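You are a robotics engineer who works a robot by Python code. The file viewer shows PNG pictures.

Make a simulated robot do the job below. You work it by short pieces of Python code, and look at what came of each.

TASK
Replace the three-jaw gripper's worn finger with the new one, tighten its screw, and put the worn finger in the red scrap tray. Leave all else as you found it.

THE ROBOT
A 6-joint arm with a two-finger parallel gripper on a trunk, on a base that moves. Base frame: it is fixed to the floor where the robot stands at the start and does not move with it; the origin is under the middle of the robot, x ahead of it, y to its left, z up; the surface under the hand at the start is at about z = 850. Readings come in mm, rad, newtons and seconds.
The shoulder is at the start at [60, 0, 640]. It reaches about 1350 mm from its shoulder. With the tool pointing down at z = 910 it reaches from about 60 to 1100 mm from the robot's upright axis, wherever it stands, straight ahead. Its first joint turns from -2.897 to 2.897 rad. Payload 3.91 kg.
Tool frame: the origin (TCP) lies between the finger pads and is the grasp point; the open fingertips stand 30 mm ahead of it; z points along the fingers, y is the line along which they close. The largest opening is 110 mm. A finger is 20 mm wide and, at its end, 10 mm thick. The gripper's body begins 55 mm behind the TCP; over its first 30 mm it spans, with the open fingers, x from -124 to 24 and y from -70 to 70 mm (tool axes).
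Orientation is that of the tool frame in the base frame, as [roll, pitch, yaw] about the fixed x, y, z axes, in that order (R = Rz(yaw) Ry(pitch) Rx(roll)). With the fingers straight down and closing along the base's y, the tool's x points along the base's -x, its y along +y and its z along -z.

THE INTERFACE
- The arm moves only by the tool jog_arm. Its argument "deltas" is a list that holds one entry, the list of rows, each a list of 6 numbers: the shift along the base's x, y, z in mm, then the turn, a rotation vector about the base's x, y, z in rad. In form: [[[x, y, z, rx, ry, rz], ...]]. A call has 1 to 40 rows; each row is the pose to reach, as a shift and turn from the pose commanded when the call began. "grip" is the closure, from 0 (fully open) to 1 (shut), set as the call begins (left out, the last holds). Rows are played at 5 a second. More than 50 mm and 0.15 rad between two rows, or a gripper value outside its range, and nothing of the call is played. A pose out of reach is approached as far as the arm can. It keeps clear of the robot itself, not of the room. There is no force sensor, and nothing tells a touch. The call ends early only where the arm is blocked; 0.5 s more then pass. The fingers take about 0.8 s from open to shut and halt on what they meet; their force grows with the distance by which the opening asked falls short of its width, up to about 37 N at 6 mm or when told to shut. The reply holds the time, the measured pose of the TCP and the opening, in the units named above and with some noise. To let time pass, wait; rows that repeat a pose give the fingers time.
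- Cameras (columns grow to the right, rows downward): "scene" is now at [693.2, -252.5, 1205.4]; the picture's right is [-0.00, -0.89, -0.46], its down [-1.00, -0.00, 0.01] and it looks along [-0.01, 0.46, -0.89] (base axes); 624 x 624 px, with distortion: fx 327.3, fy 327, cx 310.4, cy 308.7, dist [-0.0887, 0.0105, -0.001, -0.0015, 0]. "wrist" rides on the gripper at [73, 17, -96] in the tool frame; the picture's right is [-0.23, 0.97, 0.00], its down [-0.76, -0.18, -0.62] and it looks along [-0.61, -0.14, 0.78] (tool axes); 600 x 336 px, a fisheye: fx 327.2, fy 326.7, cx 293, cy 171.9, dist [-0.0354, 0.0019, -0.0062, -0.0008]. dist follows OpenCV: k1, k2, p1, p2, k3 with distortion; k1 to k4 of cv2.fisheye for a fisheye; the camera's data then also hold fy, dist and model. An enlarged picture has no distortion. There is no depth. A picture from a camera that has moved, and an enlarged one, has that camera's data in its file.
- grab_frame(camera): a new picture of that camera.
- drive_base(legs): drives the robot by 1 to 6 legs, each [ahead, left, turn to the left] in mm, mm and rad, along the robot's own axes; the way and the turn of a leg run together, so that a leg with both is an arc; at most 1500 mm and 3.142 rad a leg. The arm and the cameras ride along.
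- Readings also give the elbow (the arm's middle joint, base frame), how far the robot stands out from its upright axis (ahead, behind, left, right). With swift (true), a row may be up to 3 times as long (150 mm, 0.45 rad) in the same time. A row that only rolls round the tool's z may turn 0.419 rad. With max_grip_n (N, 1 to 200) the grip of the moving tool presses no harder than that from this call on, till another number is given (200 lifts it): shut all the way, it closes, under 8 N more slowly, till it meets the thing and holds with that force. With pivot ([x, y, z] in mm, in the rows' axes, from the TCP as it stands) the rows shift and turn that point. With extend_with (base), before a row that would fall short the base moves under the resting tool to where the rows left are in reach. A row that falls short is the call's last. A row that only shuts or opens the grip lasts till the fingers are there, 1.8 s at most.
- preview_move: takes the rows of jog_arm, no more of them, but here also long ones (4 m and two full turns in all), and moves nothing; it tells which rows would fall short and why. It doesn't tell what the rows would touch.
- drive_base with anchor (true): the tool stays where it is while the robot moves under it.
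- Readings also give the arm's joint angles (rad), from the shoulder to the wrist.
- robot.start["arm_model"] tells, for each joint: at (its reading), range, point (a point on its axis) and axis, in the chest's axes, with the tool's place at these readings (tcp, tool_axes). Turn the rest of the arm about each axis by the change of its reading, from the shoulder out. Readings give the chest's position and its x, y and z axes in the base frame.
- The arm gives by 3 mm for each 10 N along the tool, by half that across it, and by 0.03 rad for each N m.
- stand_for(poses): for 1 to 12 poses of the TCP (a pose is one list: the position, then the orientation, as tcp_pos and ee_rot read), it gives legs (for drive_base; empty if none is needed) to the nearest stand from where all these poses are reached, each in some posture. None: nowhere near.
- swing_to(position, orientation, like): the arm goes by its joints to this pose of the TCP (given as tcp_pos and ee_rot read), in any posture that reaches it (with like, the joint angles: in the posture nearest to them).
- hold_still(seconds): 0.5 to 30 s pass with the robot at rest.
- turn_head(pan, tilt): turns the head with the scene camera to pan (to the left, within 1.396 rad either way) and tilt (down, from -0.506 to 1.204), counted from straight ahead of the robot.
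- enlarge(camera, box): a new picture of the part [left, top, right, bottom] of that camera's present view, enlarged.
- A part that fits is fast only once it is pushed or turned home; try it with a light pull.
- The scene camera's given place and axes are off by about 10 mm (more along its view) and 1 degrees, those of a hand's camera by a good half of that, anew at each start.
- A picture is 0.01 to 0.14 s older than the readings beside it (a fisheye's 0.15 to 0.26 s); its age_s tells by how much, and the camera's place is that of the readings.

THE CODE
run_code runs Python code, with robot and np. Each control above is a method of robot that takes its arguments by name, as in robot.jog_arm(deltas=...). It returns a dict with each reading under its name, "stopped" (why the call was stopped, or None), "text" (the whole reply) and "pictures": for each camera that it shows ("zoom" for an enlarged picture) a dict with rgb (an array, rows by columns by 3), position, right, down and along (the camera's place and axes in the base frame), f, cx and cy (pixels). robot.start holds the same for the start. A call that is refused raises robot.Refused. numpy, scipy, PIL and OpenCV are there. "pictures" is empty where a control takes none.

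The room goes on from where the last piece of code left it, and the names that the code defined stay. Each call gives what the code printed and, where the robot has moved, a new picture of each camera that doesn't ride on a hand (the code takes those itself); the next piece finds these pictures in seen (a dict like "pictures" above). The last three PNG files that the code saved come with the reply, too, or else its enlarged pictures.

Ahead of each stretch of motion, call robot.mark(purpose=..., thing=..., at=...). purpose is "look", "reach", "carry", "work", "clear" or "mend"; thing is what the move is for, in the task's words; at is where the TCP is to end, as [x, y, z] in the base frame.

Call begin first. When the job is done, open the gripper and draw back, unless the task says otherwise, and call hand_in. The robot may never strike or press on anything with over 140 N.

Request:
begin()

```text
The code runs in /workdir/runs/start0.
t: 0.0
tcp_pos: [583.8, -300.1, 1167.7]
ee_rot: [3.141, 0.002, -3.141]
grip_width: 110.1
joint angles: [0.522, 0.042, 0.0, 1.344, 0.002, 1.752, -0.522]
elbow: [120.3, -35.5, 1229.4]
robot x, y, heading: [4.7, 3.3, -0.001]
stands out: [710.0, 305.0, 305.0, 371.0]
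chest position: [61.8, -0.5, 638.8]
chest axes: [[1.0, 0.0, -0.0029], [0.0, 1.0, 0.0011], [0.0029, -0.0011, 1.0]]
head pan, tilt: [0.48, 0.01]
at 0 s; pictures: scene
```

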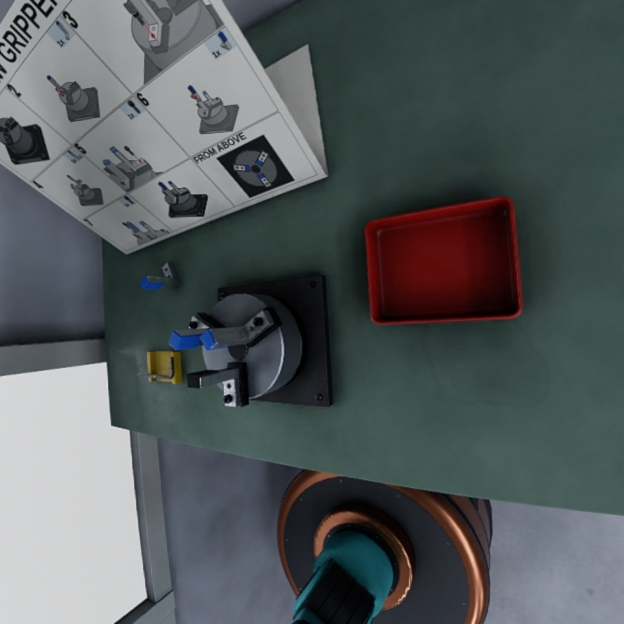

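```python
import json
print({k:v for k,v in robot.start.items() if k not in('pictures',)})
p=robot.start['pictures']
for k in p: print(k,{a:b for a,b in p[k].items() if a!='rgb'})
from PIL import Image
def save(pic,name): Image.fromarray(np.asarray(pic['rgb']).astype(np.uint8)).save(name)
r=robot.enlarge(camera='scene',box=[0,0,330,260]); print(r['text']); save(r['pictures']['zoom'],'a.png')
r=robot.enlarge(camera='scene',box=[130,250,340,420]); save(r['pictures']['zoom'],'b.png')
r=robot.grab_frame(camera='wrist'); print(r['text']); save(r['pictures']['wrist'],'c.png')
```

```text
{'stopped': None, 'text': 't: 0.0\ntcp_pos: [583.8, -300.1, 1167.7]\nee_rot: [3.141, 0.002, -3.141]\ngrip_width: 110.1\njoint angles: [0.522, 0.042, 0.0, 1.344, 0.002, 1.752, -0.522]\nelbow: [120.3, -35.5, 1229.4]\nrobot x, y, heading: [4.7, 3.3, -0.001]\nstands out: [710.0, 305.0, 305.0, 371.0]\nchest position: [61.8, -0.5, 638.8]\nchest axes: [[1.0, 0.0, -0.0029], [0.0, 1.0, 0.0011], [0.0029, -0.0011, 1.0]]\nhead pan, tilt: [0.48, 0.01]', 't': 0.0, 'tcp_pos': [583.8, -300.1, 1167.7], 'ee_rot': [3.141, 0.002, -3.141], 'grip_width': 110.1, 'joint angles': [0.522, 0.042, 0.0, 1.344, 0.002, 1.752, -0.522], 'elbow': [120.3, -35.5, 1229.4], 'robot x, y, heading': [4.7, 3.3, -0.001], 'stands out': [710.0, 305.0, 305.0, 371.0], 'chest position': [61.8, -0.5, 638.8], 'chest axes': [[1.0, 0.0, -0.0029], [0.0, 1.0, 0.0011], [0.0029, -0.0011, 1.0]], 'head pan, tilt': [0.48, 0.01], 'arm_model': {'at': [0.52255, 0.04171, 0.0, 1.34443, 0.00122, 1.75231, -0.52185], 'range': [[-2.86234, 2.86234], [-1.46608, 2.05949], [0.0, 0.0], [0.03491, 2.56563], [-2.86234, 2.86234], [-2.00713, 2.00713], [-3.00197, 3.00197]], 'point': [[-1.4, 0.5, -149.3], [-1.8, 0.7, 0.7], [4.1, -2.8, 178.4], [57.9, -34.0, 591.3], [199.5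, -115.6, 669.4], [516.2, -298.1, 738.8], [516.7, -298.2, 668.9]], 'axis': [[0.0029, -0.0011, -1.0], [0.499, 0.8666, 0.0005], [0.0, 0.0, 0.0], [0.499, 0.8666, 0.0005], [0.8513, -0.4904, 0.1867], [0.4988, 0.8667, 0.0017], [0.0062, -0.0016, -1.0]], 'slides': [False, False, False, False, False, False, False], 'tcp': [517.5, -298.4, 533.9], 'tool_axes': [[-1.0, 0.0003, -0.0062], [0.0004, 1.0, -0.0016], [0.0062, -0.0016, -1.0]]}}
scene {'position': array([ 693.2, -252.5, 1205.4]), 'right': array([-1.000e-04, -8.870e-01, -4.619e-01]), 'down': array([-0.9999, -0.0046,  0.0091]), 'along': array([-0.0102,  0.4618, -0.8869]), 'f': 327.3, 'cx': 310.4, 'cy': 308.7, 'fy': 327.0, 'dist': array([-0.0887,  0.0105, -0.001 , -0.0015,  0.    ]), 'model': 'radial', 'age_s': 0.035}
wrist {'position': array([ 511.6, -283.5, 1263.8]), 'right': array([2.269e-01, 9.740e-01, 2.000e-04]), 'down': array([ 0.7618, -0.1775,  0.623 ]), 'along': array([ 0.6068, -0.1413, -0.7822]), 'f': 327.2, 'cx': 293.0, 'cy': 171.9, 'fy': 326.7, 'dist': array([-0.0354,  0.0019, -0.0062, -0.0008]), 'model': 'fisheye', 'age_s': 0.23}
1.62 times; it has an f, cx and cy of its own
taken
at 0 s; pictures: a.png, b.png, c.png
```

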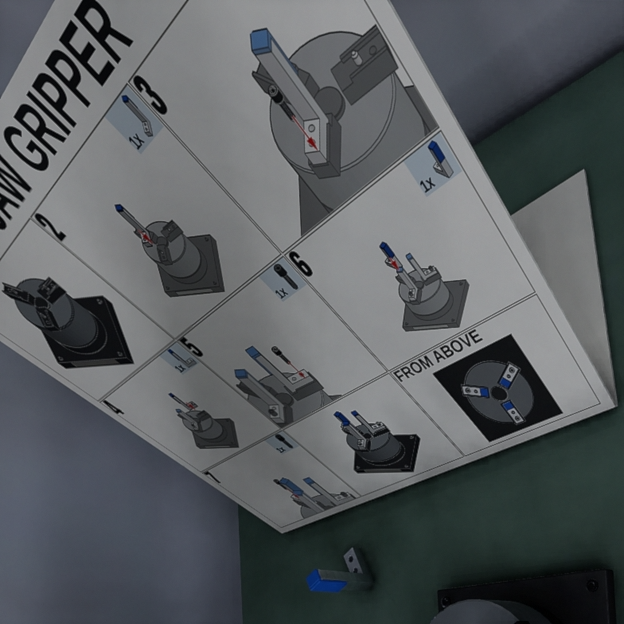

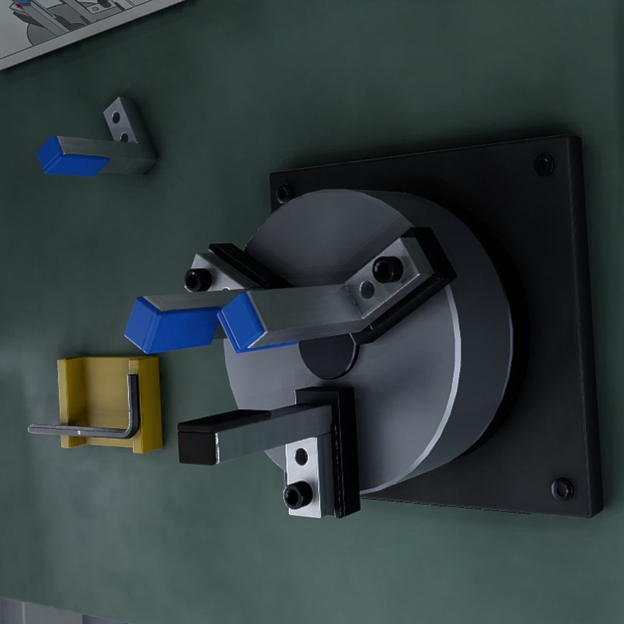

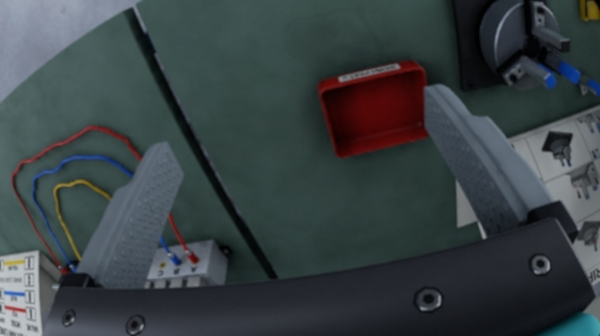

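```python
import cv2
def zoom(box,name=None,cam='scene',rot=None):
    r=robot.enlarge(camera=cam,box=box); z=r['pictures']['zoom']
    if name:
        im=Image.fromarray(np.asarray(z['rgb']).astype(np.uint8))
        if rot: im=im.rotate(rot,expand=True,resample=Image.BICUBIC)
        im.save(name)
    return z
z=zoom([110,0,240,130],'a.png',rot=-45)
z=zoom([0,60,130,190],'b.png',rot=-45)
z=zoom([90,130,220,260],'c.png',rot=-45)
print({a:b for a,b in z.items() if a!='rgb'}, z['rgb'].shape)
```

```text
{'position': array([ 693.2, -252.5, 1205.4]), 'right': array([-1.000e-04, -8.870e-01, -4.619e-01]), 'down': array([-0.9999, -0.0046,  0.0091]), 'along': array([-0.0102,  0.4618, -0.8869]), 'f': 1416.1, 'cx': 1018.0, 'cy': 831.3, 'age_s': 0.035} (624, 624, 3)
at 0 s; pictures: a.png, b.png, c.png
```

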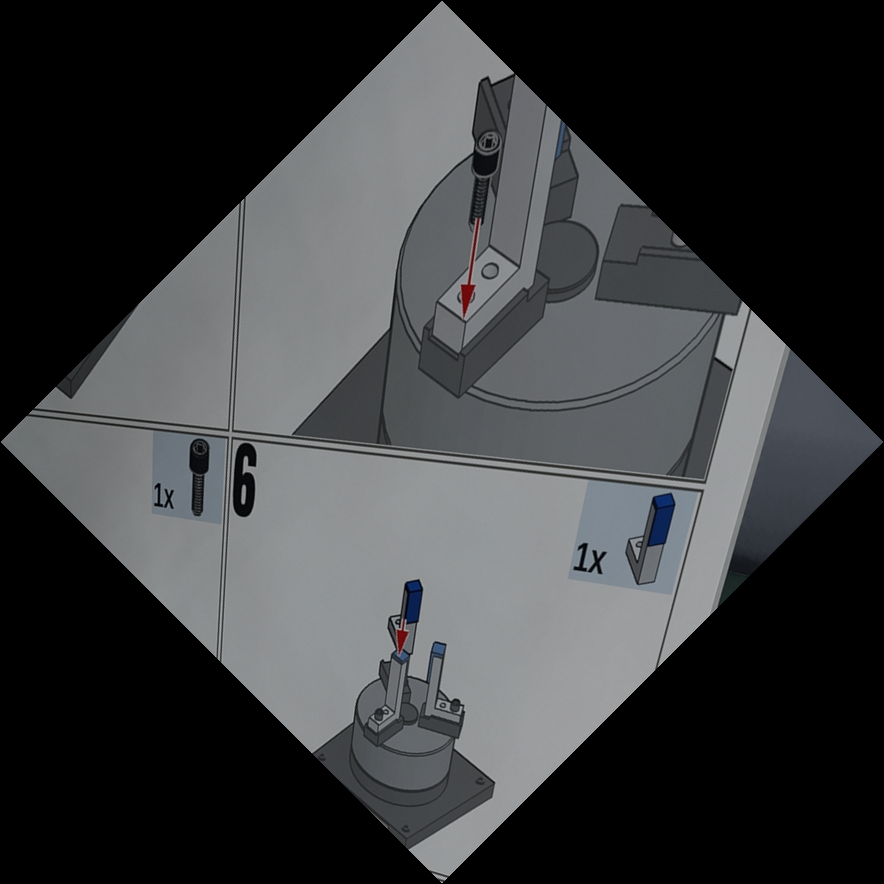

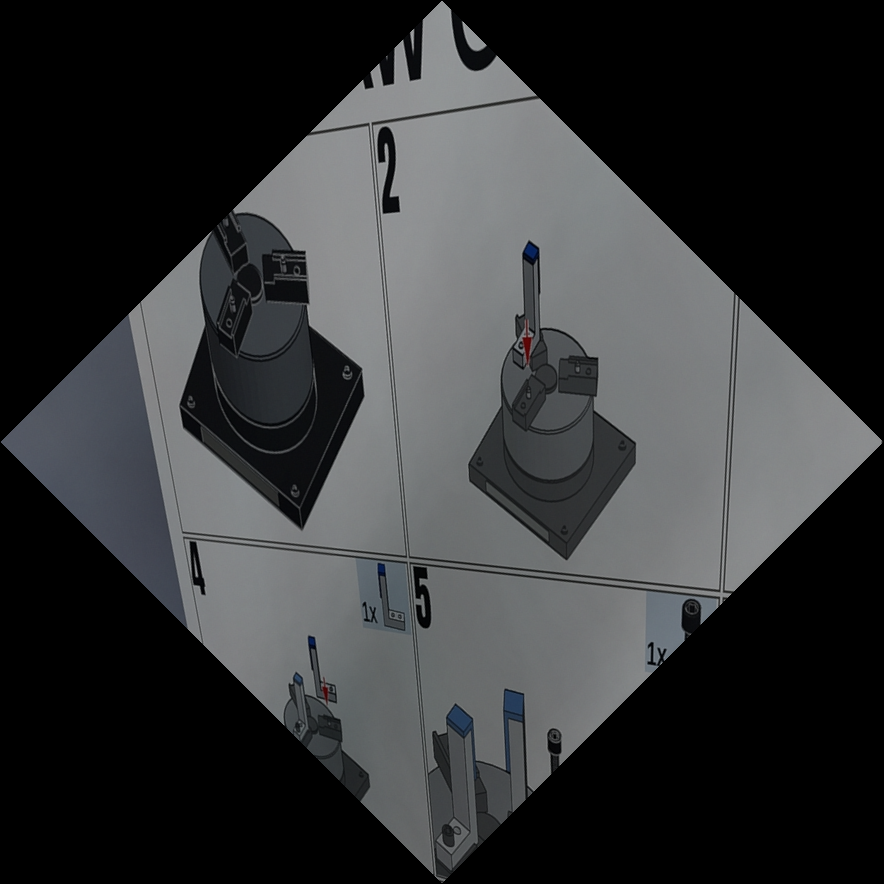

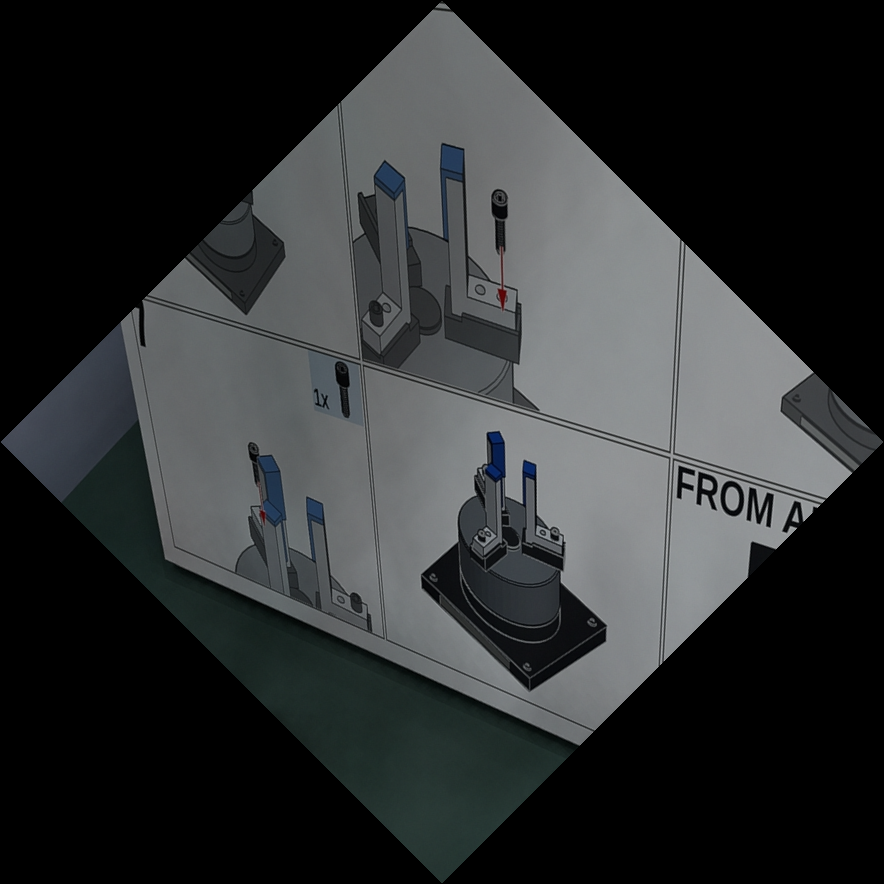

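```python
z=zoom([175,325,275,425],'a.png')
z=zoom([120,330,200,410],'b.png')
z=zoom([120,240,200,320],'c.png')
```

```text
at 0 s; pictures: a.png, b.png, c.png
```

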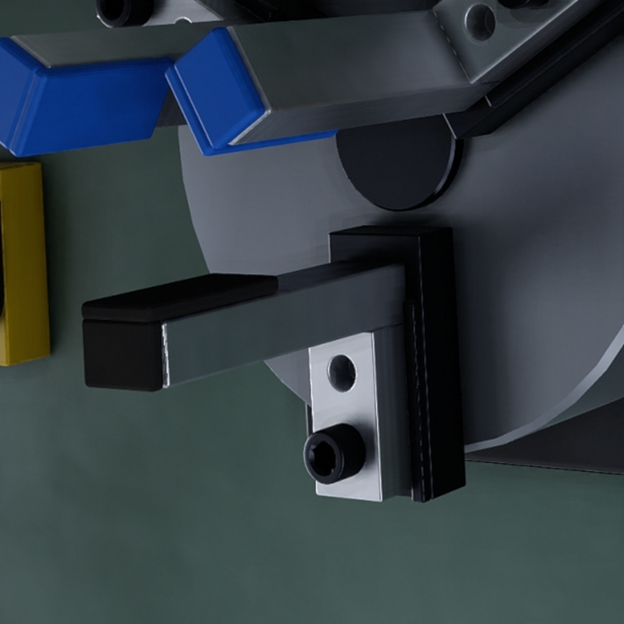

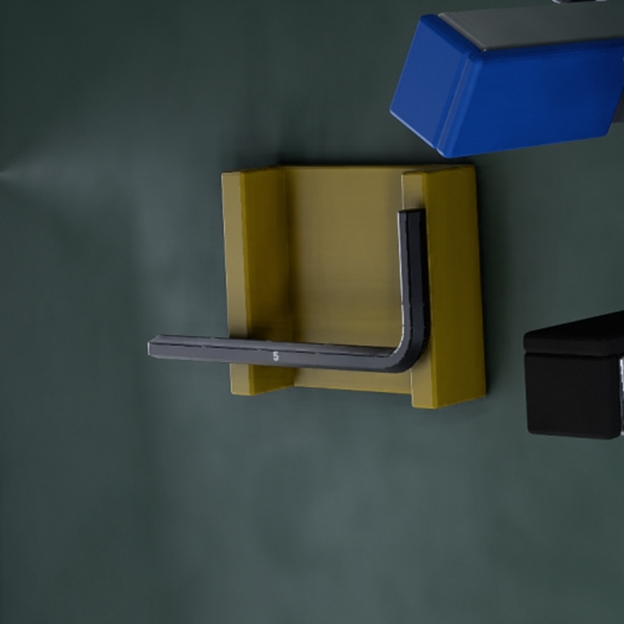

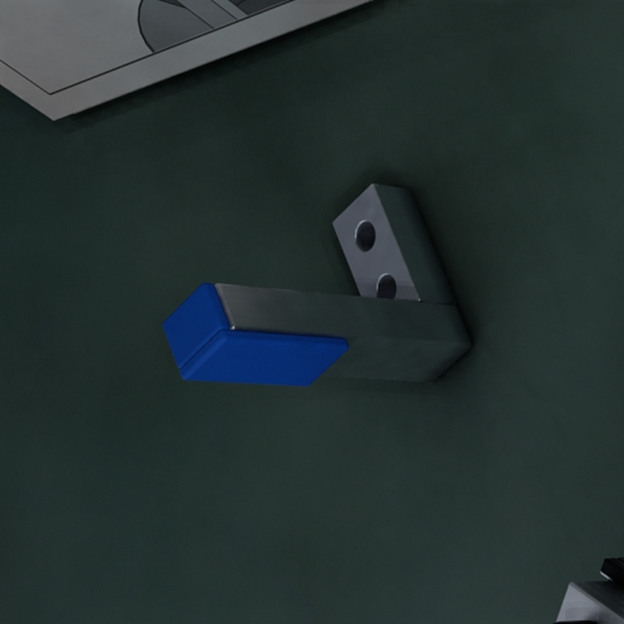

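```python
from scipy.spatial.transform import Rotation as Ro
np.set_printoptions(precision=2,suppress=True,linewidth=160)
def camR(p): return np.array([p['right'],p['down'],p['along']],float).T
def nrm(p,uv):
    uv=np.array(uv,float).reshape(-1,1,2)
    K=np.array([[p['f'],0,p['cx']],[0,p.get('fy',p['f']),p['cy']],[0,0,1]])
    if 'dist' in p and p.get('model')=='fisheye': n=cv2.fisheye.undistortPoints(uv,K,np.array(p['dist'],float))
    elif 'dist' in p: n=cv2.undistortPointsIter(uv,K,np.array(p['dist'],float),None,None,(3,100,1e-9))
    else: n=(uv-[p['cx'],p['cy']])/[K[0,0],K[1,1]]
    n=n.reshape(-1,2); return np.c_[n,np.ones(len(n))]
def ray(p,uv):
    d=camR(p)@nrm(p,uv)[0]; return np.array(p['position'],float),d/np.linalg.norm(d)
def onz(p,uv,z):
    o,d=ray(p,uv); return o+d*(z-o[2])/d[2]
S0=robot.start['pictures']['scene']
for n,uv,z in [('plate a',(326,275),850),('plate b',(332,405),850),('plate c',(218,288),862),('tray',(440,262),850),('holder',(168,367),850),('new',(172,280),850),('sheet1',(327,176),850),('sheet2',(127,254),850),('table',(112,425),850),('table',(620,515),850)]:
    print(n,onz(S0,uv,z))
Zw=zoom([175,325,275,425]); Zk=zoom([120,330,200,410]); Zn=zoom([120,240,200,320]); Zg=zoom([165,265,340,420],'a.png')
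for z in (Zw,Zk,Zn,Zg): print(z['f'],z['cx'],z['cy'])
z=zoom([440,0,600,120],'b.png',cam='wrist'); print({a:b for a,b in z.items() if a!='rgb'}, z['rgb'].shape)
z=zoom([215,365,265,415],'c.png')
```

```text
plate a [729.5  -88.47 850.  ]
plate b [573.8  -96.65 850.  ]
plate c [717.47  71.7  862.  ]
tray [ 737.8  -217.77  850.  ]
holder [592.9  193.44 850.  ]
new [733.8  181.91 850.  ]
sheet1 [849.14 -90.13 850.  ]
sheet2 [785.54 303.65 850.  ]
table [463.21 361.67 850.  ]
table [ 504.51 -381.95  850.  ]
1974.3 837.8 -98.2
2365.1 1428.9 -147.7
2397.8 1440.0 528.5
1138.5 519.3 189.9
{'position': array([ 511.6, -283.5, 1263.8]), 'right': array([0.23, 0.97, 0.  ]), 'down': array([ 0.76, -0.18,  0.62]), 'along': array([ 0.61, -0.14, -0.78]), 'f': 304.4, 'cx': -53.1, 'cy': 652.8, 'age_s': 0.23} (600, 600, 3)
at 0 s; pictures: a.png, b.png, c.png
```

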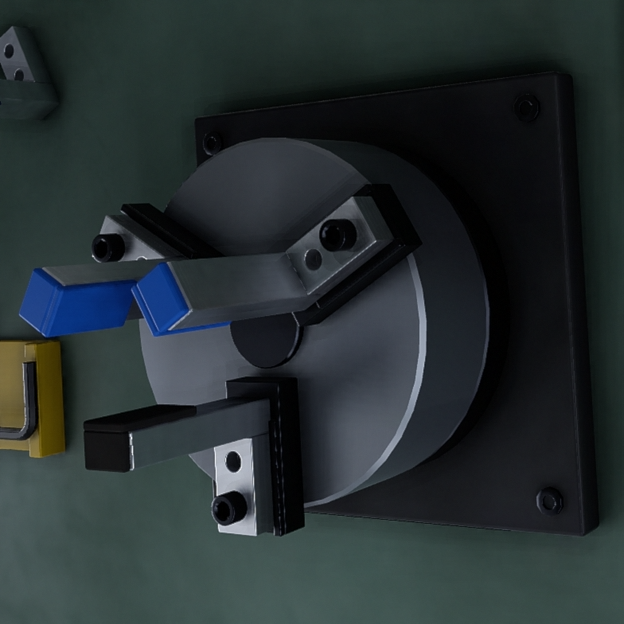

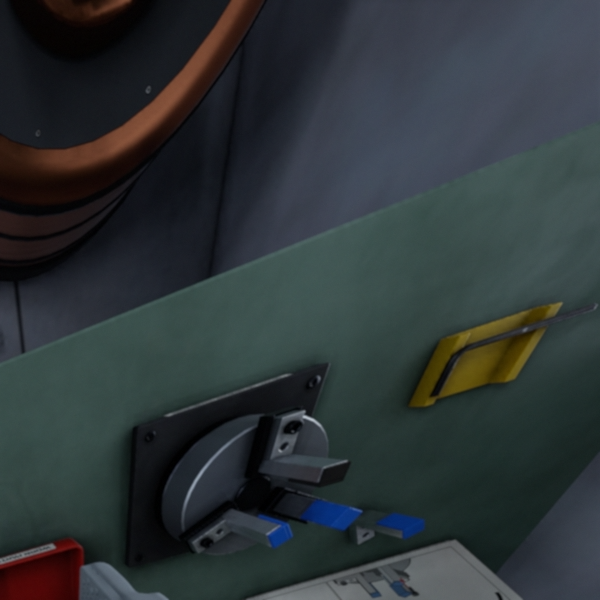

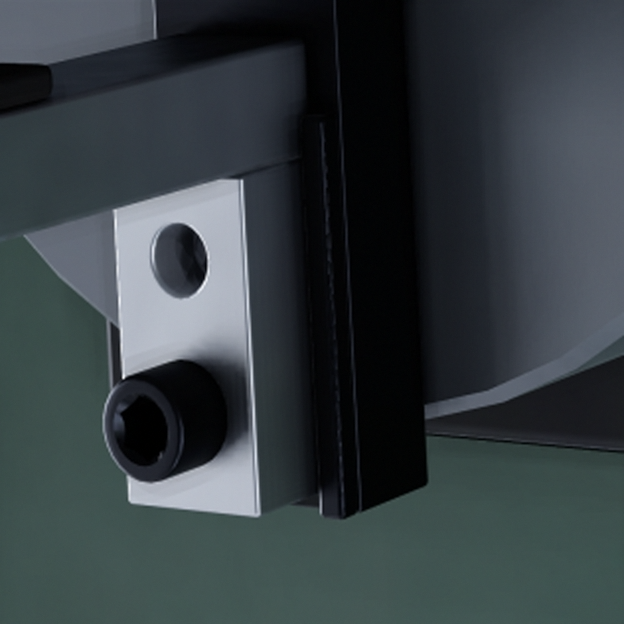

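```python
W0=robot.grab_frame(camera='wrist')['pictures']['wrist']
W0a=zoom([510,0,580,60],'a.png',cam='wrist'); print(W0a['f'],W0a['cx'],W0a['cy'])
W0b=zoom([570,0,600,30],'b.png',cam='wrist'); print(W0b['f'],W0b['cx'],W0b['cy'])
W0c=zoom([540,50,600,110],'c.png',cam='wrist'); print(W0c['f'],W0c['cx'],W0c['cy'])
```

```text
810.0 -687.8 863.4
414.4 -288.8 888.4
901.9 -895.6 709.6
at 0 s; pictures: a.png, b.png, c.png
```

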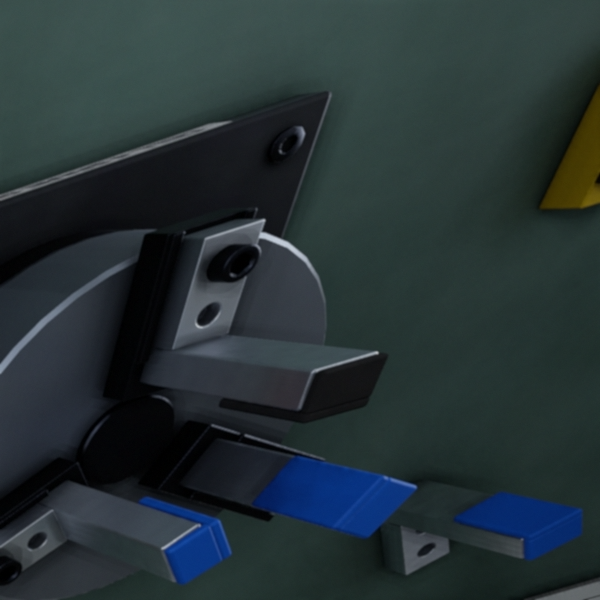

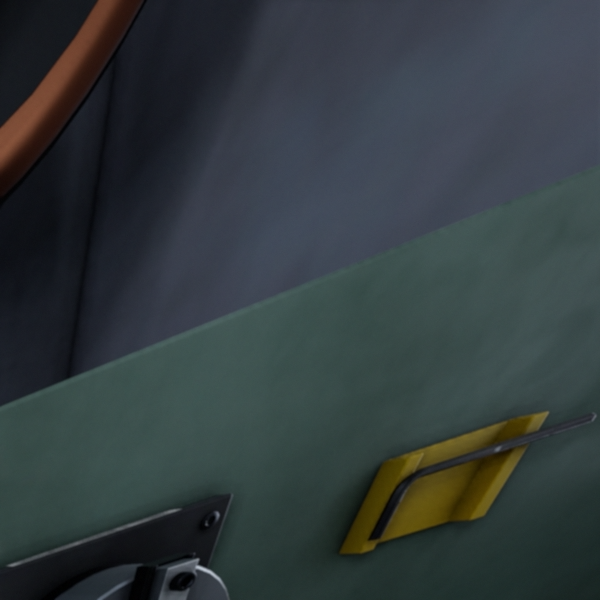

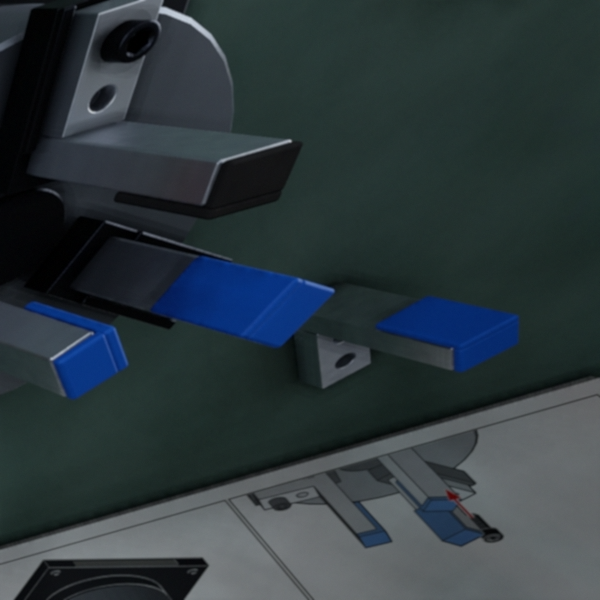

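```python
def tri(obs):
    A=np.zeros((3,3));b=np.zeros(3);rs=[]
    for p,uv in obs:
        o,d=ray(p,uv); M=np.eye(3)-np.outer(d,d); A+=M;b+=M@o; rs.append((o,M))
    x=np.linalg.solve(A,b); return x,[round(float(np.linalg.norm(M@(x-o))),2) for o,M in rs]
print('screw top',tri([(Zw,(322,457)),(W0a,(241,262))]))
print('pin hole',tri([(Zw,(341,372)),(W0a,(208,315))]))
print('foot corner near',tri([(Zw,(382,501)),(W0a,(204,238))]))
print('foot corner far',tri([(Zw,(316,494)),(W0a,(265,220))]))
print('tip corner outer near',tri([(Zw,(163,388)),(W0a,(318,371))]))
print('tip corner outer far',tri([(Zw,(86,385)),(W0a,(386,353))]))
print('plate screw',tri([(Zg,(212,143)),(W0a,(290,143))]))
print('key long end',tri([(Zk,(149,348)),(W0b,(594,417))]))
print('key short end',tri([(Zk,(411,211)),(W0b,(375,538))]))
print('key 5',tri([(Zk,(276,356)),(W0b,(497,451))]))
print('holder corner',tri([(Zk,(476,166)),(W0b,(341,553))]))
print('new hole',tri([(Zn,(365,236)),(W0c,(346,360))]))
print('new foot corner',tri([(Zn,(374,184)),(W0c,(322,388))]))
print('new tip corner',tri([(Zn,(214,284)),(W0c,(456,371))]))
print('new tip corner2',tri([(Zn,(184,380)),(W0c,(518,316))]))
```

```text
screw top (array([589.52,  -1.31, 937.42]), [6.13, 6.13])
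pin hole (array([604.13,  -2.18, 933.58]), [6.29, 6.29])
foot corner near (array([581.29, -10.45, 931.68]), [5.98, 5.98])
foot corner far (array([580.35,   5.4 , 932.1 ]), [6.44, 6.44])
tip corner outer near (array([612.87,  -7.66, 981.92]), [6.87, 6.87])
tip corner outer far (array([611.71,   8.35, 982.89]), [6.78, 6.78])
plate screw (array([ 753.35, 1132.83, -311.92]), [7.65, 7.65])
key long end (array([570.67, 280.35, 857.94]), [10.12, 10.12])
key short end (array([610.29, 187.08, 859.21]), [9.28, 9.28])
key 5 (array([574.91, 228.75, 862.03]), [9.77, 9.77])
holder corner (array([618.44, 183.88, 845.36]), [9.82, 9.82])
new hole (array([751.29, 198.09, 861.88]), [10.38, 10.38])
new foot corner (array([762.04, 193.61, 863.14]), [10.39, 10.39])
new tip corner (array([736.79, 183.4 , 908.23]), [10.61, 10.61])
new tip corner2 (array([718.23, 191.61, 908.72]), [10.41, 10.41])
at 0 s; pictures: none, as the robot has not moved
```

```python
r=robot.grab_frame(camera='wrist'); print(r.keys()); 
P=np.array([robot.grab_frame(camera='wrist')['pictures']['wrist']['position'] for i in range(6)]); print(P)
FL=zoom([110,120,210,220],'a.png',cam='wrist'); print(FL['f'],FL['cx'],FL['cy'])
FR=zoom([410,70,510,170],'b.png',cam='wrist'); print(FR['f'],FR['cx'],FR['cy'])
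z=zoom([380,60,600,280],'c.png',cam='wrist')
```

```text
dict_keys(['stopped', 'text', 'taken', 'pictures'])
[[ 511.6 -283.5 1263.8]
 [ 511.6 -283.5 1263.8]
 [ 511.6 -283.5 1263.8]
 [ 511.6 -283.5 1263.8]
 [ 511.6 -283.5 1263.8]
 [ 511.6 -283.5 1263.8]]
1570.8 1008.2 310.3
1291.3 -484.8 558.9
at 0 s; pictures: a.png, b.png, c.png
```

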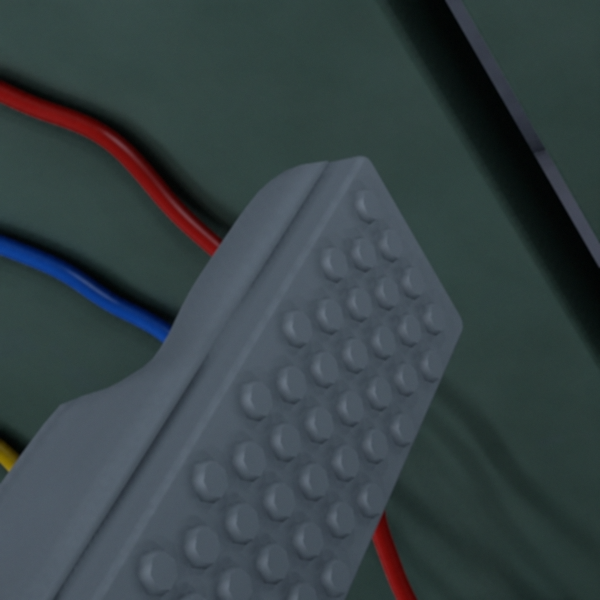

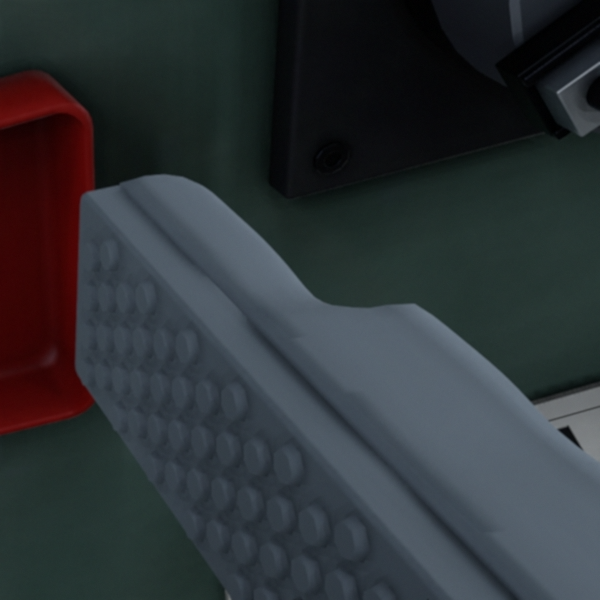

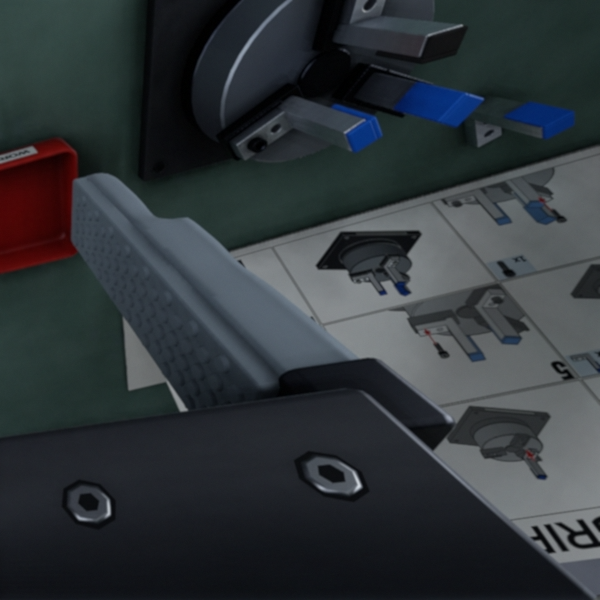

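```python
def T_of(r): 
    T=np.eye(4); T[:3,:3]=Ro.from_euler('xyz',r['ee_rot']).as_matrix(); T[:3,3]=r['tcp_pos']; return T
def Tc_of(p):
    T=np.eye(4); R=camR(p); u,s,vt=np.linalg.svd(R); T[:3,:3]=u@vt; T[:3,3]=p['position']; return T
T0=T_of(robot.start); X0=np.linalg.inv(T0)@Tc_of(W0)
np.set_printoptions(precision=4); print(X0)
def proj_pin(p,Tc,P):
    q=(np.linalg.inv(Tc)@np.r_[P,1])[:3]; return np.array([p['f']*q[0]/q[2]+p['cx'],p['f']*q[1]/q[2]+p['cy']])
for p,y in((FL,-55),(FR,55)):
    for x in(10,-10): print(y,x,proj_pin(p,X0,[x,y,30]))
for p,y,uv in((FL,-55,(366,156)),(FL,-55,(463,325)),(FR,55,(81,194)),(FR,55,(76,370))):
    d=X0[:3,:3]@nrm(p,uv)[0]; o=X0[:3,3]; print(o+d*(y-o[1])/d[1], o+d*(30-o[2])/d[2])
pv=robot.preview_move(deltas=[[[0,200,-50,0,0,-0.8],[-9,530,-200,0,0,-1.57],[-9,530,-275,0,0,-1.57]]]); print(pv)
```

```text
[[ -0.2275  -0.7629  -0.6051  71.9978]
 [  0.9738  -0.1776  -0.1421  16.6998]
 [  0.0009  -0.6216   0.7833 -96.2343]
 [  0.       0.       0.       1.    ]]
-55 10 [412.3483 112.7928]
-55 -10 [502.8214 278.8931]
55 10 [ 23.1167 184.5004]
55 -10 [ 21.208  353.8995]
[ 12.0293 -55.      19.5328] [  6.6072 -61.4828  30.    ]
[ -7.3853 -55.      19.4456] [-14.6281 -61.5418  30.    ]
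[16.0327 55.     13.516 ] [ 7.627  60.7525 30.    ]
[-1.9415 55.     12.9485] [-13.4888  60.9815  30.    ]
{'stopped': None, 'text': 'every row is in reach', 'every row is in reach': '', 'pictures': {}}
at 0 s; pictures: scene
```

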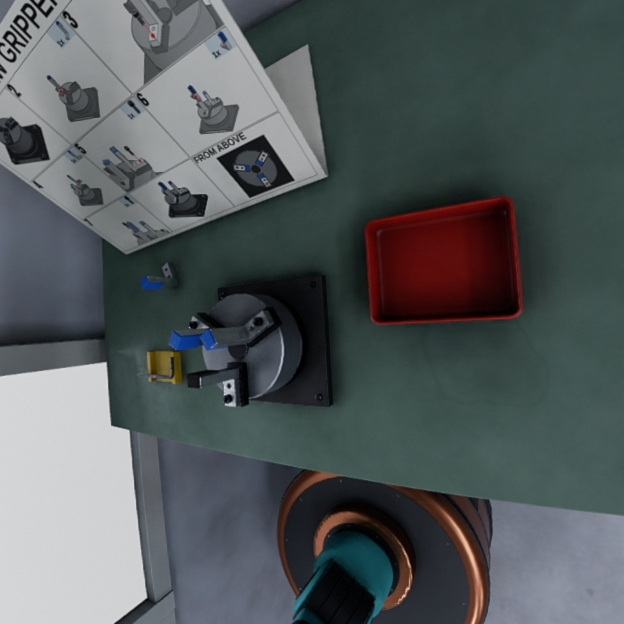

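```python
np.set_printoptions(precision=2)
from scipy.spatial.transform import Slerp
from scipy.interpolate import CubicSpline, PchipInterpolator
RD=np.diag([-1.,1,-1])
def Rz(d): return Ro.from_rotvec([0,0,np.radians(d)]).as_matrix()
def Rdown(d): return Rz(d)@RD
cmd={'p':np.array(robot.start['tcp_pos'],float),'R':RD.copy()}
LOG=[]; last=robot.start
def send(poses,grip=None,**kw):
    global last
    rows=[list(map(float,np.r_[p-cmd['p'],Ro.from_matrix(R@cmd['R'].T).as_rotvec()])) for p,R in poses]
    a=dict(deltas=[rows],**kw)
    if grip is not None: a['grip']=float(grip)
    r=robot.jog_arm(**a); last=r
    cmd['p'],cmd['R']=np.array(poses[-1][0],float),poses[-1][1].copy()
    T=T_of(r); e=T[:3,3]-cmd['p']; er=Ro.from_matrix(T[:3,:3]@cmd['R'].T).as_rotvec()
    LOG.append((cmd['p'].copy(),cmd['R'].copy(),T,r['grip_width'],r['joint angles']))
    print('t',r['t'],'rows',len(rows),'tcp',T[:3,3],'err',e,'rot mrad',er*1000,'w',r['grip_width'],'STOP' if r['stopped'] else '',r['stopped'] or '')
    return r
def plan(wps,v=36,w=0.12,nmin=2):
    ps=[cmd['p']]+[np.array(p,float) for p,R in wps]; Rs=[cmd['R']]+[R for p,R in wps]
    c=[max(np.linalg.norm(ps[i+1]-ps[i])/v,Ro.from_matrix(Rs[i+1]@Rs[i].T).magnitude()/w,1e-3) for i in range(len(wps))]
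    s=np.r_[0,np.cumsum(c)]; sp=PchipInterpolator(s,np.array(ps)); sl=Slerp(s,Ro.from_matrix(np.array(Rs)))
    n=max(nmin,int(np.ceil(s[-1]))+2)
    while True:
        k=np.arange(n)+.5; vel=np.minimum(1,np.minimum(k,n-k)/2.0); u=np.cumsum(vel)/vel.sum()*s[-1]; u[-1]=s[-1]
        out=[(sp(x),sl(min(x,s[-1])).as_matrix()) for x in u]
        q=[(ps[0],Rs[0])]+out
        if all(np.linalg.norm(q[i+1][0]-q[i][0])<49 and Ro.from_matrix(q[i+1][1]@q[i][1].T).magnitude()<.147 for i in range(n)): return out
        n+=1
def move(wps,grip=None,v=36,w=0.12,nmin=2,**kw):
    return send(plan(wps,v,w,nmin),grip,**kw)
def gw(w): return 1-w/110.
def wproj(P,Tc):
    q=(np.linalg.inv(Tc)@np.c_[np.atleast_2d(P),np.ones(len(np.atleast_2d(P)))].T)[:3].T
    K=np.array([[327.2,0,293],[0,326.7,171.9],[0,0,1]])
    return cv2.fisheye.projectPoints(q.reshape(-1,1,3),np.zeros(3),np.zeros(3),K,np.array(W0['dist'],float))[0].reshape(-1,2)
def TT(p,R): T=np.eye(4);T[:3,:3]=R;T[:3,3]=p;return T
pts=np.array([[589,-1,937],[618,0,985],[575,230,862],[745,195,862],[730,-88,860],[574,-96,860]])
for p,y in (([545,-90,1110],-20),([560,100,1070],-58),([572,200,1010],-84),([575,232,930],-90)):
    print(p,y,wproj(pts,TT(p,Rdown(y))@X0).round().tolist())
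```

```text
[545, -90, 1110] -20 [[408.0, 34.0], [442.0, 82.0], [531.0, -56.0], [546.0, 65.0], [373.0, 144.0], [303.0, 47.0]]
[560, 100, 1070] -58 [[288.0, 169.0], [322.0, 215.0], [358.0, -84.0], [490.0, 24.0], [368.0, 209.0], [253.0, 185.0]]
[572, 200, 1010] -84 [[337.0, 283.0], [373.0, 322.0], [292.0, 12.0], [492.0, 49.0], [434.0, 255.0], [322.0, 272.0]]
[575, 232, 930] -90 [[366.0, 365.0], [403.0, 405.0], [294.0, 94.0], [542.0, 106.0], [467.0, 305.0], [351.0, 332.0]]
at 0 s; pictures: none, as the robot has not moved
```

```python
robot.mark(purpose='reach',thing='hex key',at=[575,232,890])
r=move([([555,-55,1105],Rdown(-28))])
V={}
def snap(name,fn='c.png'):
    p=robot.grab_frame(camera='wrist')['pictures']['wrist']; V[name]=dict(T=T_of(last),w=last['grip_width'],full=p,cmd=TT(cmd['p'],cmd['R']))
    if fn: save(p,fn)
    return p
p=snap('s1'); print(np.linalg.inv(T_of(r))@Tc_of(p)); print(r['text'])
```

```text
t 3.3 rows 10 tcp [ 555.1  -54.4 1108.4] err [0.1 0.6 3.4] rot mrad [-3.58  3.05 -3.9 ] w 110.1  
[[ -0.23  -0.76  -0.61  74.59]
 [  0.97  -0.18  -0.14  16.55]
 [ -0.    -0.63   0.78 -96.5 ]
 [  0.     0.     0.     1.  ]]
t: 3.3
tcp_pos: [555.1, -54.4, 1108.4]
ee_rot: [-3.137, -0.001, 2.649]
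grip_width: 110.1
joint angles: [0.108, -0.159, 0.0, 1.662, -0.003, 1.637, 0.382]
elbow: [14.2, 3.0, 1233.9]
joints allow a turn about the tool's z of: [2.618, -3.316]
robot x, y, heading: [4.7, 3.3, -0.001]
stands out: [698.0, 305.0, 305.0, 305.0]
chest position: [61.8, 0.3, 640.2]
chest axes: [[1.0, 0.0, -0.0021], [0.0, 1.0, 0.0001], [0.0021, -0.0001, 1.0]]
head pan, tilt: [0.48, 0.01]
at 3 s; pictures: scene, c.png
```

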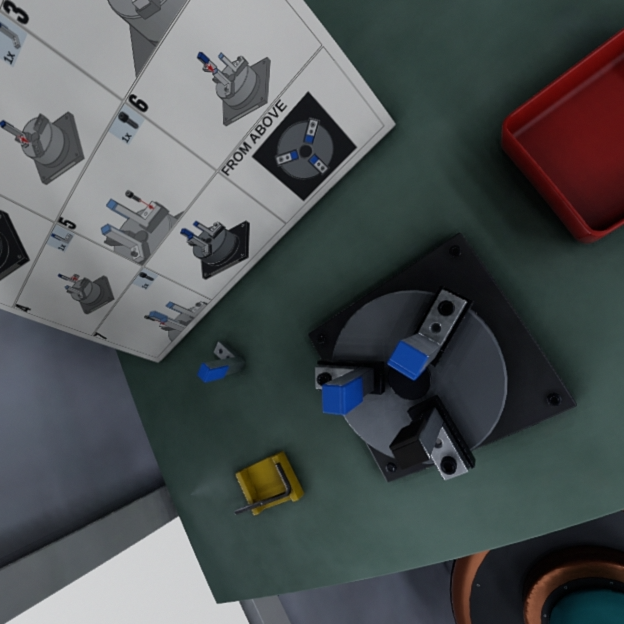

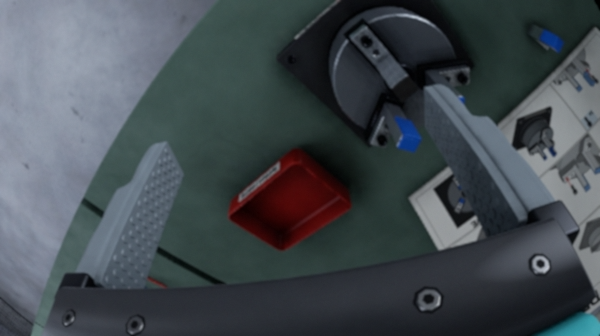

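```python
np.set_printoptions(precision=4)
S1=robot.grab_frame(camera='scene')['pictures']['scene']; W1=V['s1']['full']
print({a:b for a,b in S1.items() if a!='rgb'})
print({a:b for a,b in r['pictures']['scene'].items() if a!='rgb'} if 'scene' in r['pictures'] else r['pictures'].keys())
print({a:b for a,b in W1.items() if a!='rgb'})
print(np.linalg.inv(Tc_of(W0))@Tc_of(S0)); print(np.linalg.inv(Tc_of(W1))@Tc_of(S1))
print(np.linalg.inv(T0)@Tc_of(S0)); print(np.linalg.inv(T_of(last))@Tc_of(S1)); print(np.linalg.inv(TT(cmd['p'],cmd['R']))@Tc_of(W1))
np.set_printoptions(precision=2)
```

```text
{'position': array([ 673.2,  -62.9, 1145.5]), 'right': array([-0.4191, -0.7834, -0.459 ]), 'down': array([-0.8838,  0.4677,  0.0088]), 'along': array([ 0.2078,  0.4094, -0.8884]), 'f': 327.3, 'cx': 310.4, 'cy': 308.7, 'fy': 327.0, 'dist': array([-0.0887,  0.0105, -0.001 , -0.0015,  0.    ]), 'model': 'radial', 'age_s': 0.031}
dict_keys([])
{'position': array([ 497.5,   -4.2, 1204.9]), 'right': array([ 0.6596,  0.7517, -0.0023]), 'down': array([ 0.5876, -0.5137,  0.6252]), 'along': array([ 0.4688, -0.4137, -0.7805]), 'f': 327.2, 'cx': 293.0, 'cy': 171.9, 'fy': 326.7, 'dist': array([-0.0354,  0.0019, -0.0062, -0.0008]), 'model': 'fisheye', 'age_s': 0.226}
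[[ -0.8639  -0.2314   0.4474  71.3848]
 [ -0.1304  -0.7553  -0.6423  96.4528]
 [  0.4865  -0.6132   0.6223 151.4965]
 [  0.       0.       0.       1.    ]]
[[ -0.8642  -0.2314   0.4468  71.8963]
 [ -0.1308  -0.7541  -0.6436  96.2558]
 [  0.4859  -0.6147   0.6214 153.0042]
 [  0.       0.       0.       1.    ]]
[[   0.0016    0.9999    0.0117 -109.5034]
 [  -0.8872   -0.004     0.4613   47.5574]
 [   0.4613   -0.0111    0.8872  -37.4529]
 [   0.        0.        0.        1.    ]]
[[  -0.0016    1.        0.0096 -108.0417]
 [  -0.8863   -0.0059    0.463    48.1901]
 [   0.4631   -0.0078    0.8863  -37.4298]
 [   0.        0.        0.        1.    ]]
[[ -0.2295  -0.76    -0.6081  74.6186]
 [  0.9733  -0.1777  -0.1452  17.8591]
 [  0.0023  -0.6252   0.7805 -99.9   ]
 [  0.       0.       0.       1.    ]]
at 3 s; pictures: none, as the robot has not moved
```

```python
from PIL import ImageDraw
V['s0']=dict(T=T0,w=110.1,full=W0,sfull=S0,cmd=TT(robot.start['tcp_pos'],RD),z=dict(Zw=Zw,Zk=Zk,Zn=Zn,Zg=Zg,W0a=W0a,W0b=W0b,W0c=W0c,FL=FL,FR=FR))
V['s1']['sfull']=S1; V['s1']['z']={}
def mont(pics,fn,gam=0.7,cols=2,grid=True):
    ims=[]
    for p in pics:
        a=np.asarray(p['rgb'] if isinstance(p,dict) else p).astype(float)/255
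        im=Image.fromarray((a**gam*255).astype(np.uint8)); c=Image.new('RGB',(624,624)); c.paste(im,(0,0))
        if grid:
            d=ImageDraw.Draw(c)
            for k in range(100,624,100):
                d.line([(k,0),(k,8)],fill=(255,255,0)); d.text((k+2,8),str(k),fill=(255,255,0)); d.line([(0,k),(8,k)],fill=(255,255,0)); d.text((10,k-4),str(k),fill=(255,255,0))
        ims.append(c)
    rows=(len(ims)+cols-1)//cols; M=Image.new('RGB',(624*min(cols,len(ims)),624*rows))
    for i,c in enumerate(ims): M.paste(c,(624*(i%cols),624*(i//cols)))
    M.save(fn)
def zz(view,name,cam,c,h):
    z=zoom([int(c[0]-h),int(c[1]-h),int(c[0]+h),int(c[1]+h)],cam=cam); z['cam']=cam; V[view].setdefault('z',{})[name]=z; return z
a=zz('s1','A','scene',(435,440),55); b=zz('s1','B','scene',(430,330),60); c=zz('s1','C','scene',(268,483),50); d=zz('s1','D','scene',(222,362),50)
e=zz('s1','E','scene',(445,365),145)
f=zz('s1','F','wrist',(365,60),58); g=zz('s1','G','wrist',(410,100),70)
mont([a],'a.png'); mont([e],'b.png'); mont([f],'c.png')
```

```text
at 3 s; pictures: a.png, b.png, c.png
```

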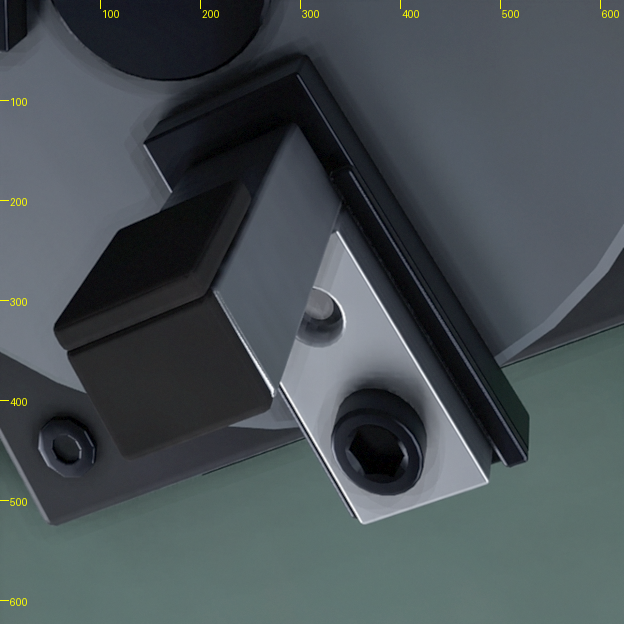

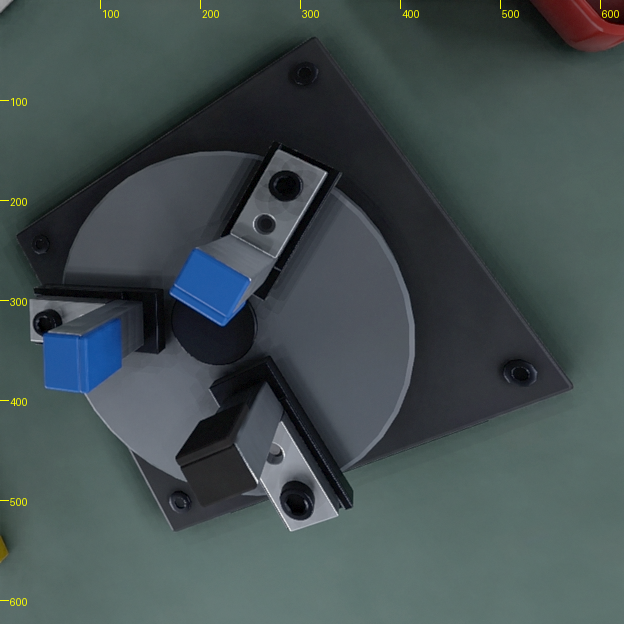

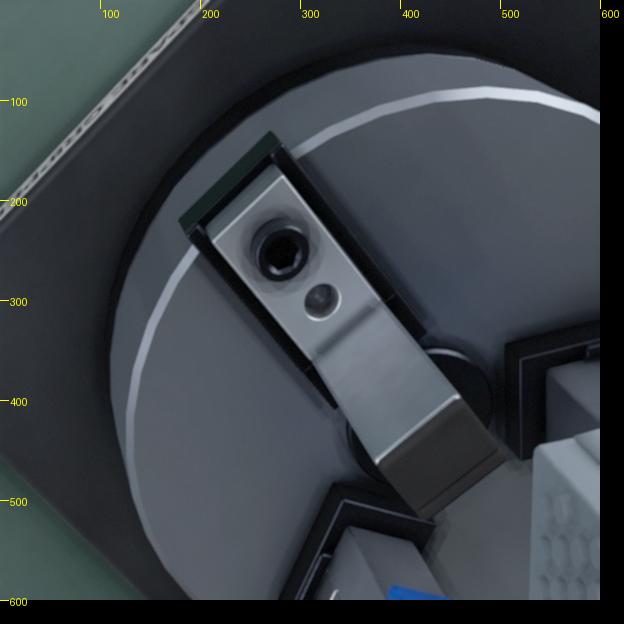

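```python
mont([c],'a.png'); mont([d],'b.png'); mont([g],'c.png')
```

```text
at 3 s; pictures: a.png, b.png, c.png
```

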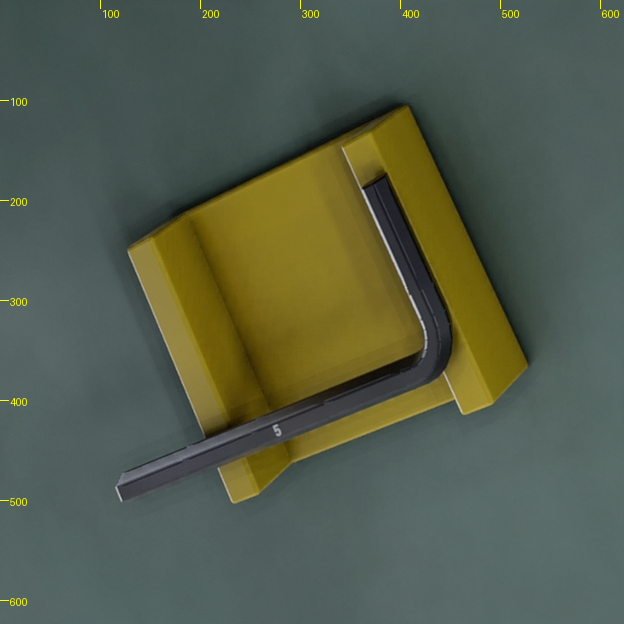

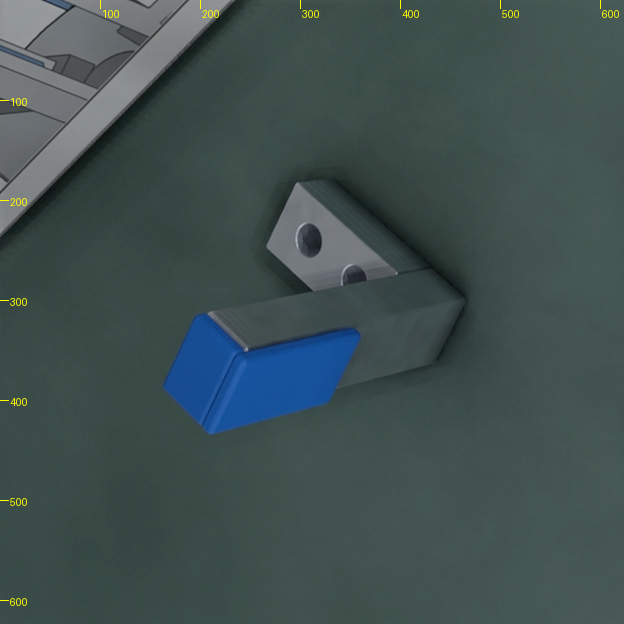

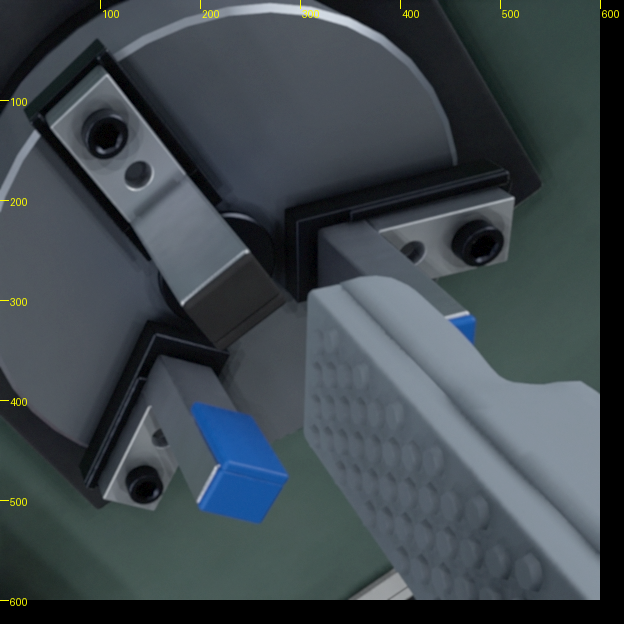

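```python
robot.mark(purpose='look',thing='hex key and my fingertips',at=[555,-55,1105])
r=robot.turn_head(pan=-0.42,tilt=0.72); last=r; print(r['text'])
def snap2(name):
    p=robot.grab_frame(camera='wrist')['pictures']['wrist']; s=robot.grab_frame(camera='scene')['pictures']['scene']
    V[name]=dict(T=T_of(last),w=last['grip_width'],full=p,sfull=s,cmd=TT(cmd['p'],cmd['R']),z={})
    return p,s
p,s=snap2('s1b')
np.set_printoptions(precision=4); print(np.linalg.inv(T_of(last))@Tc_of(s)); print(np.linalg.inv(T_of(last))@Tc_of(p)); np.set_printoptions(precision=2)
```

```text
t: 4.8
tcp_pos: [555.2, -54.4, 1108.3]
ee_rot: [-3.137, -0.001, 2.649]
grip_width: 110.1
joint angles: [0.108, -0.159, 0.0, 1.662, -0.003, 1.637, 0.382]
elbow: [14.2, 3.0, 1233.9]
robot x, y, heading: [4.7, 3.3, -0.001]
stands out: [663.0, 305.0, 305.0, 305.0]
chest position: [61.8, 0.3, 640.2]
chest axes: [[1.0, 0.0, -0.0022], [0.0, 1.0, 0.0001], [0.0022, -0.0001, 1.0]]
head pan, tilt: [-0.187, 0.536]
cut short: leg 1
[[ -0.0006   0.8604   0.5096 -52.075 ]
 [ -0.9829   0.0934  -0.1588 -19.6096]
 [ -0.1842  -0.501    0.8456 -29.3623]
 [  0.       0.       0.       1.    ]]
[[ -0.2256  -0.7601  -0.6094  74.5005]
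 [  0.9742  -0.1775  -0.1393  16.5958]
 [ -0.0023  -0.6251   0.7805 -96.6028]
 [  0.       0.       0.       1.    ]]
at 5 s; pictures: scene
```

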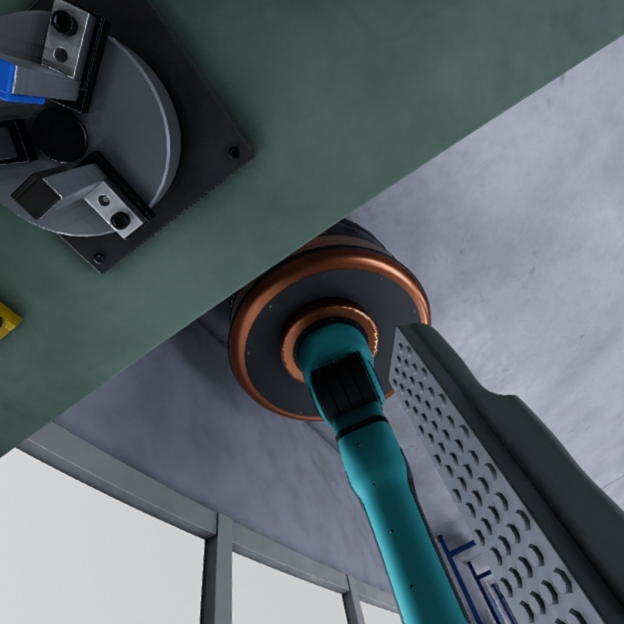

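```python
print(repr(r['stopped']), r.keys())
save(p,'a.png')
z=zoom([150,120,450,336],'b.png',cam='wrist')
print(wproj([[-52,-19.6,-29.4],[-109,48,-38]],X0))
```

```text
None dict_keys(['stopped', 'text', 't', 'tcp_pos', 'ee_rot', 'grip_width', 'joint angles', 'elbow', 'robot x, y, heading', 'stands out', 'chest position', 'chest axes', 'head pan, tilt', 'cut short', 'pictures'])
[[276.68 308.77]
 [422.31 345.36]]
at 5 s; pictures: a.png, b.png
```

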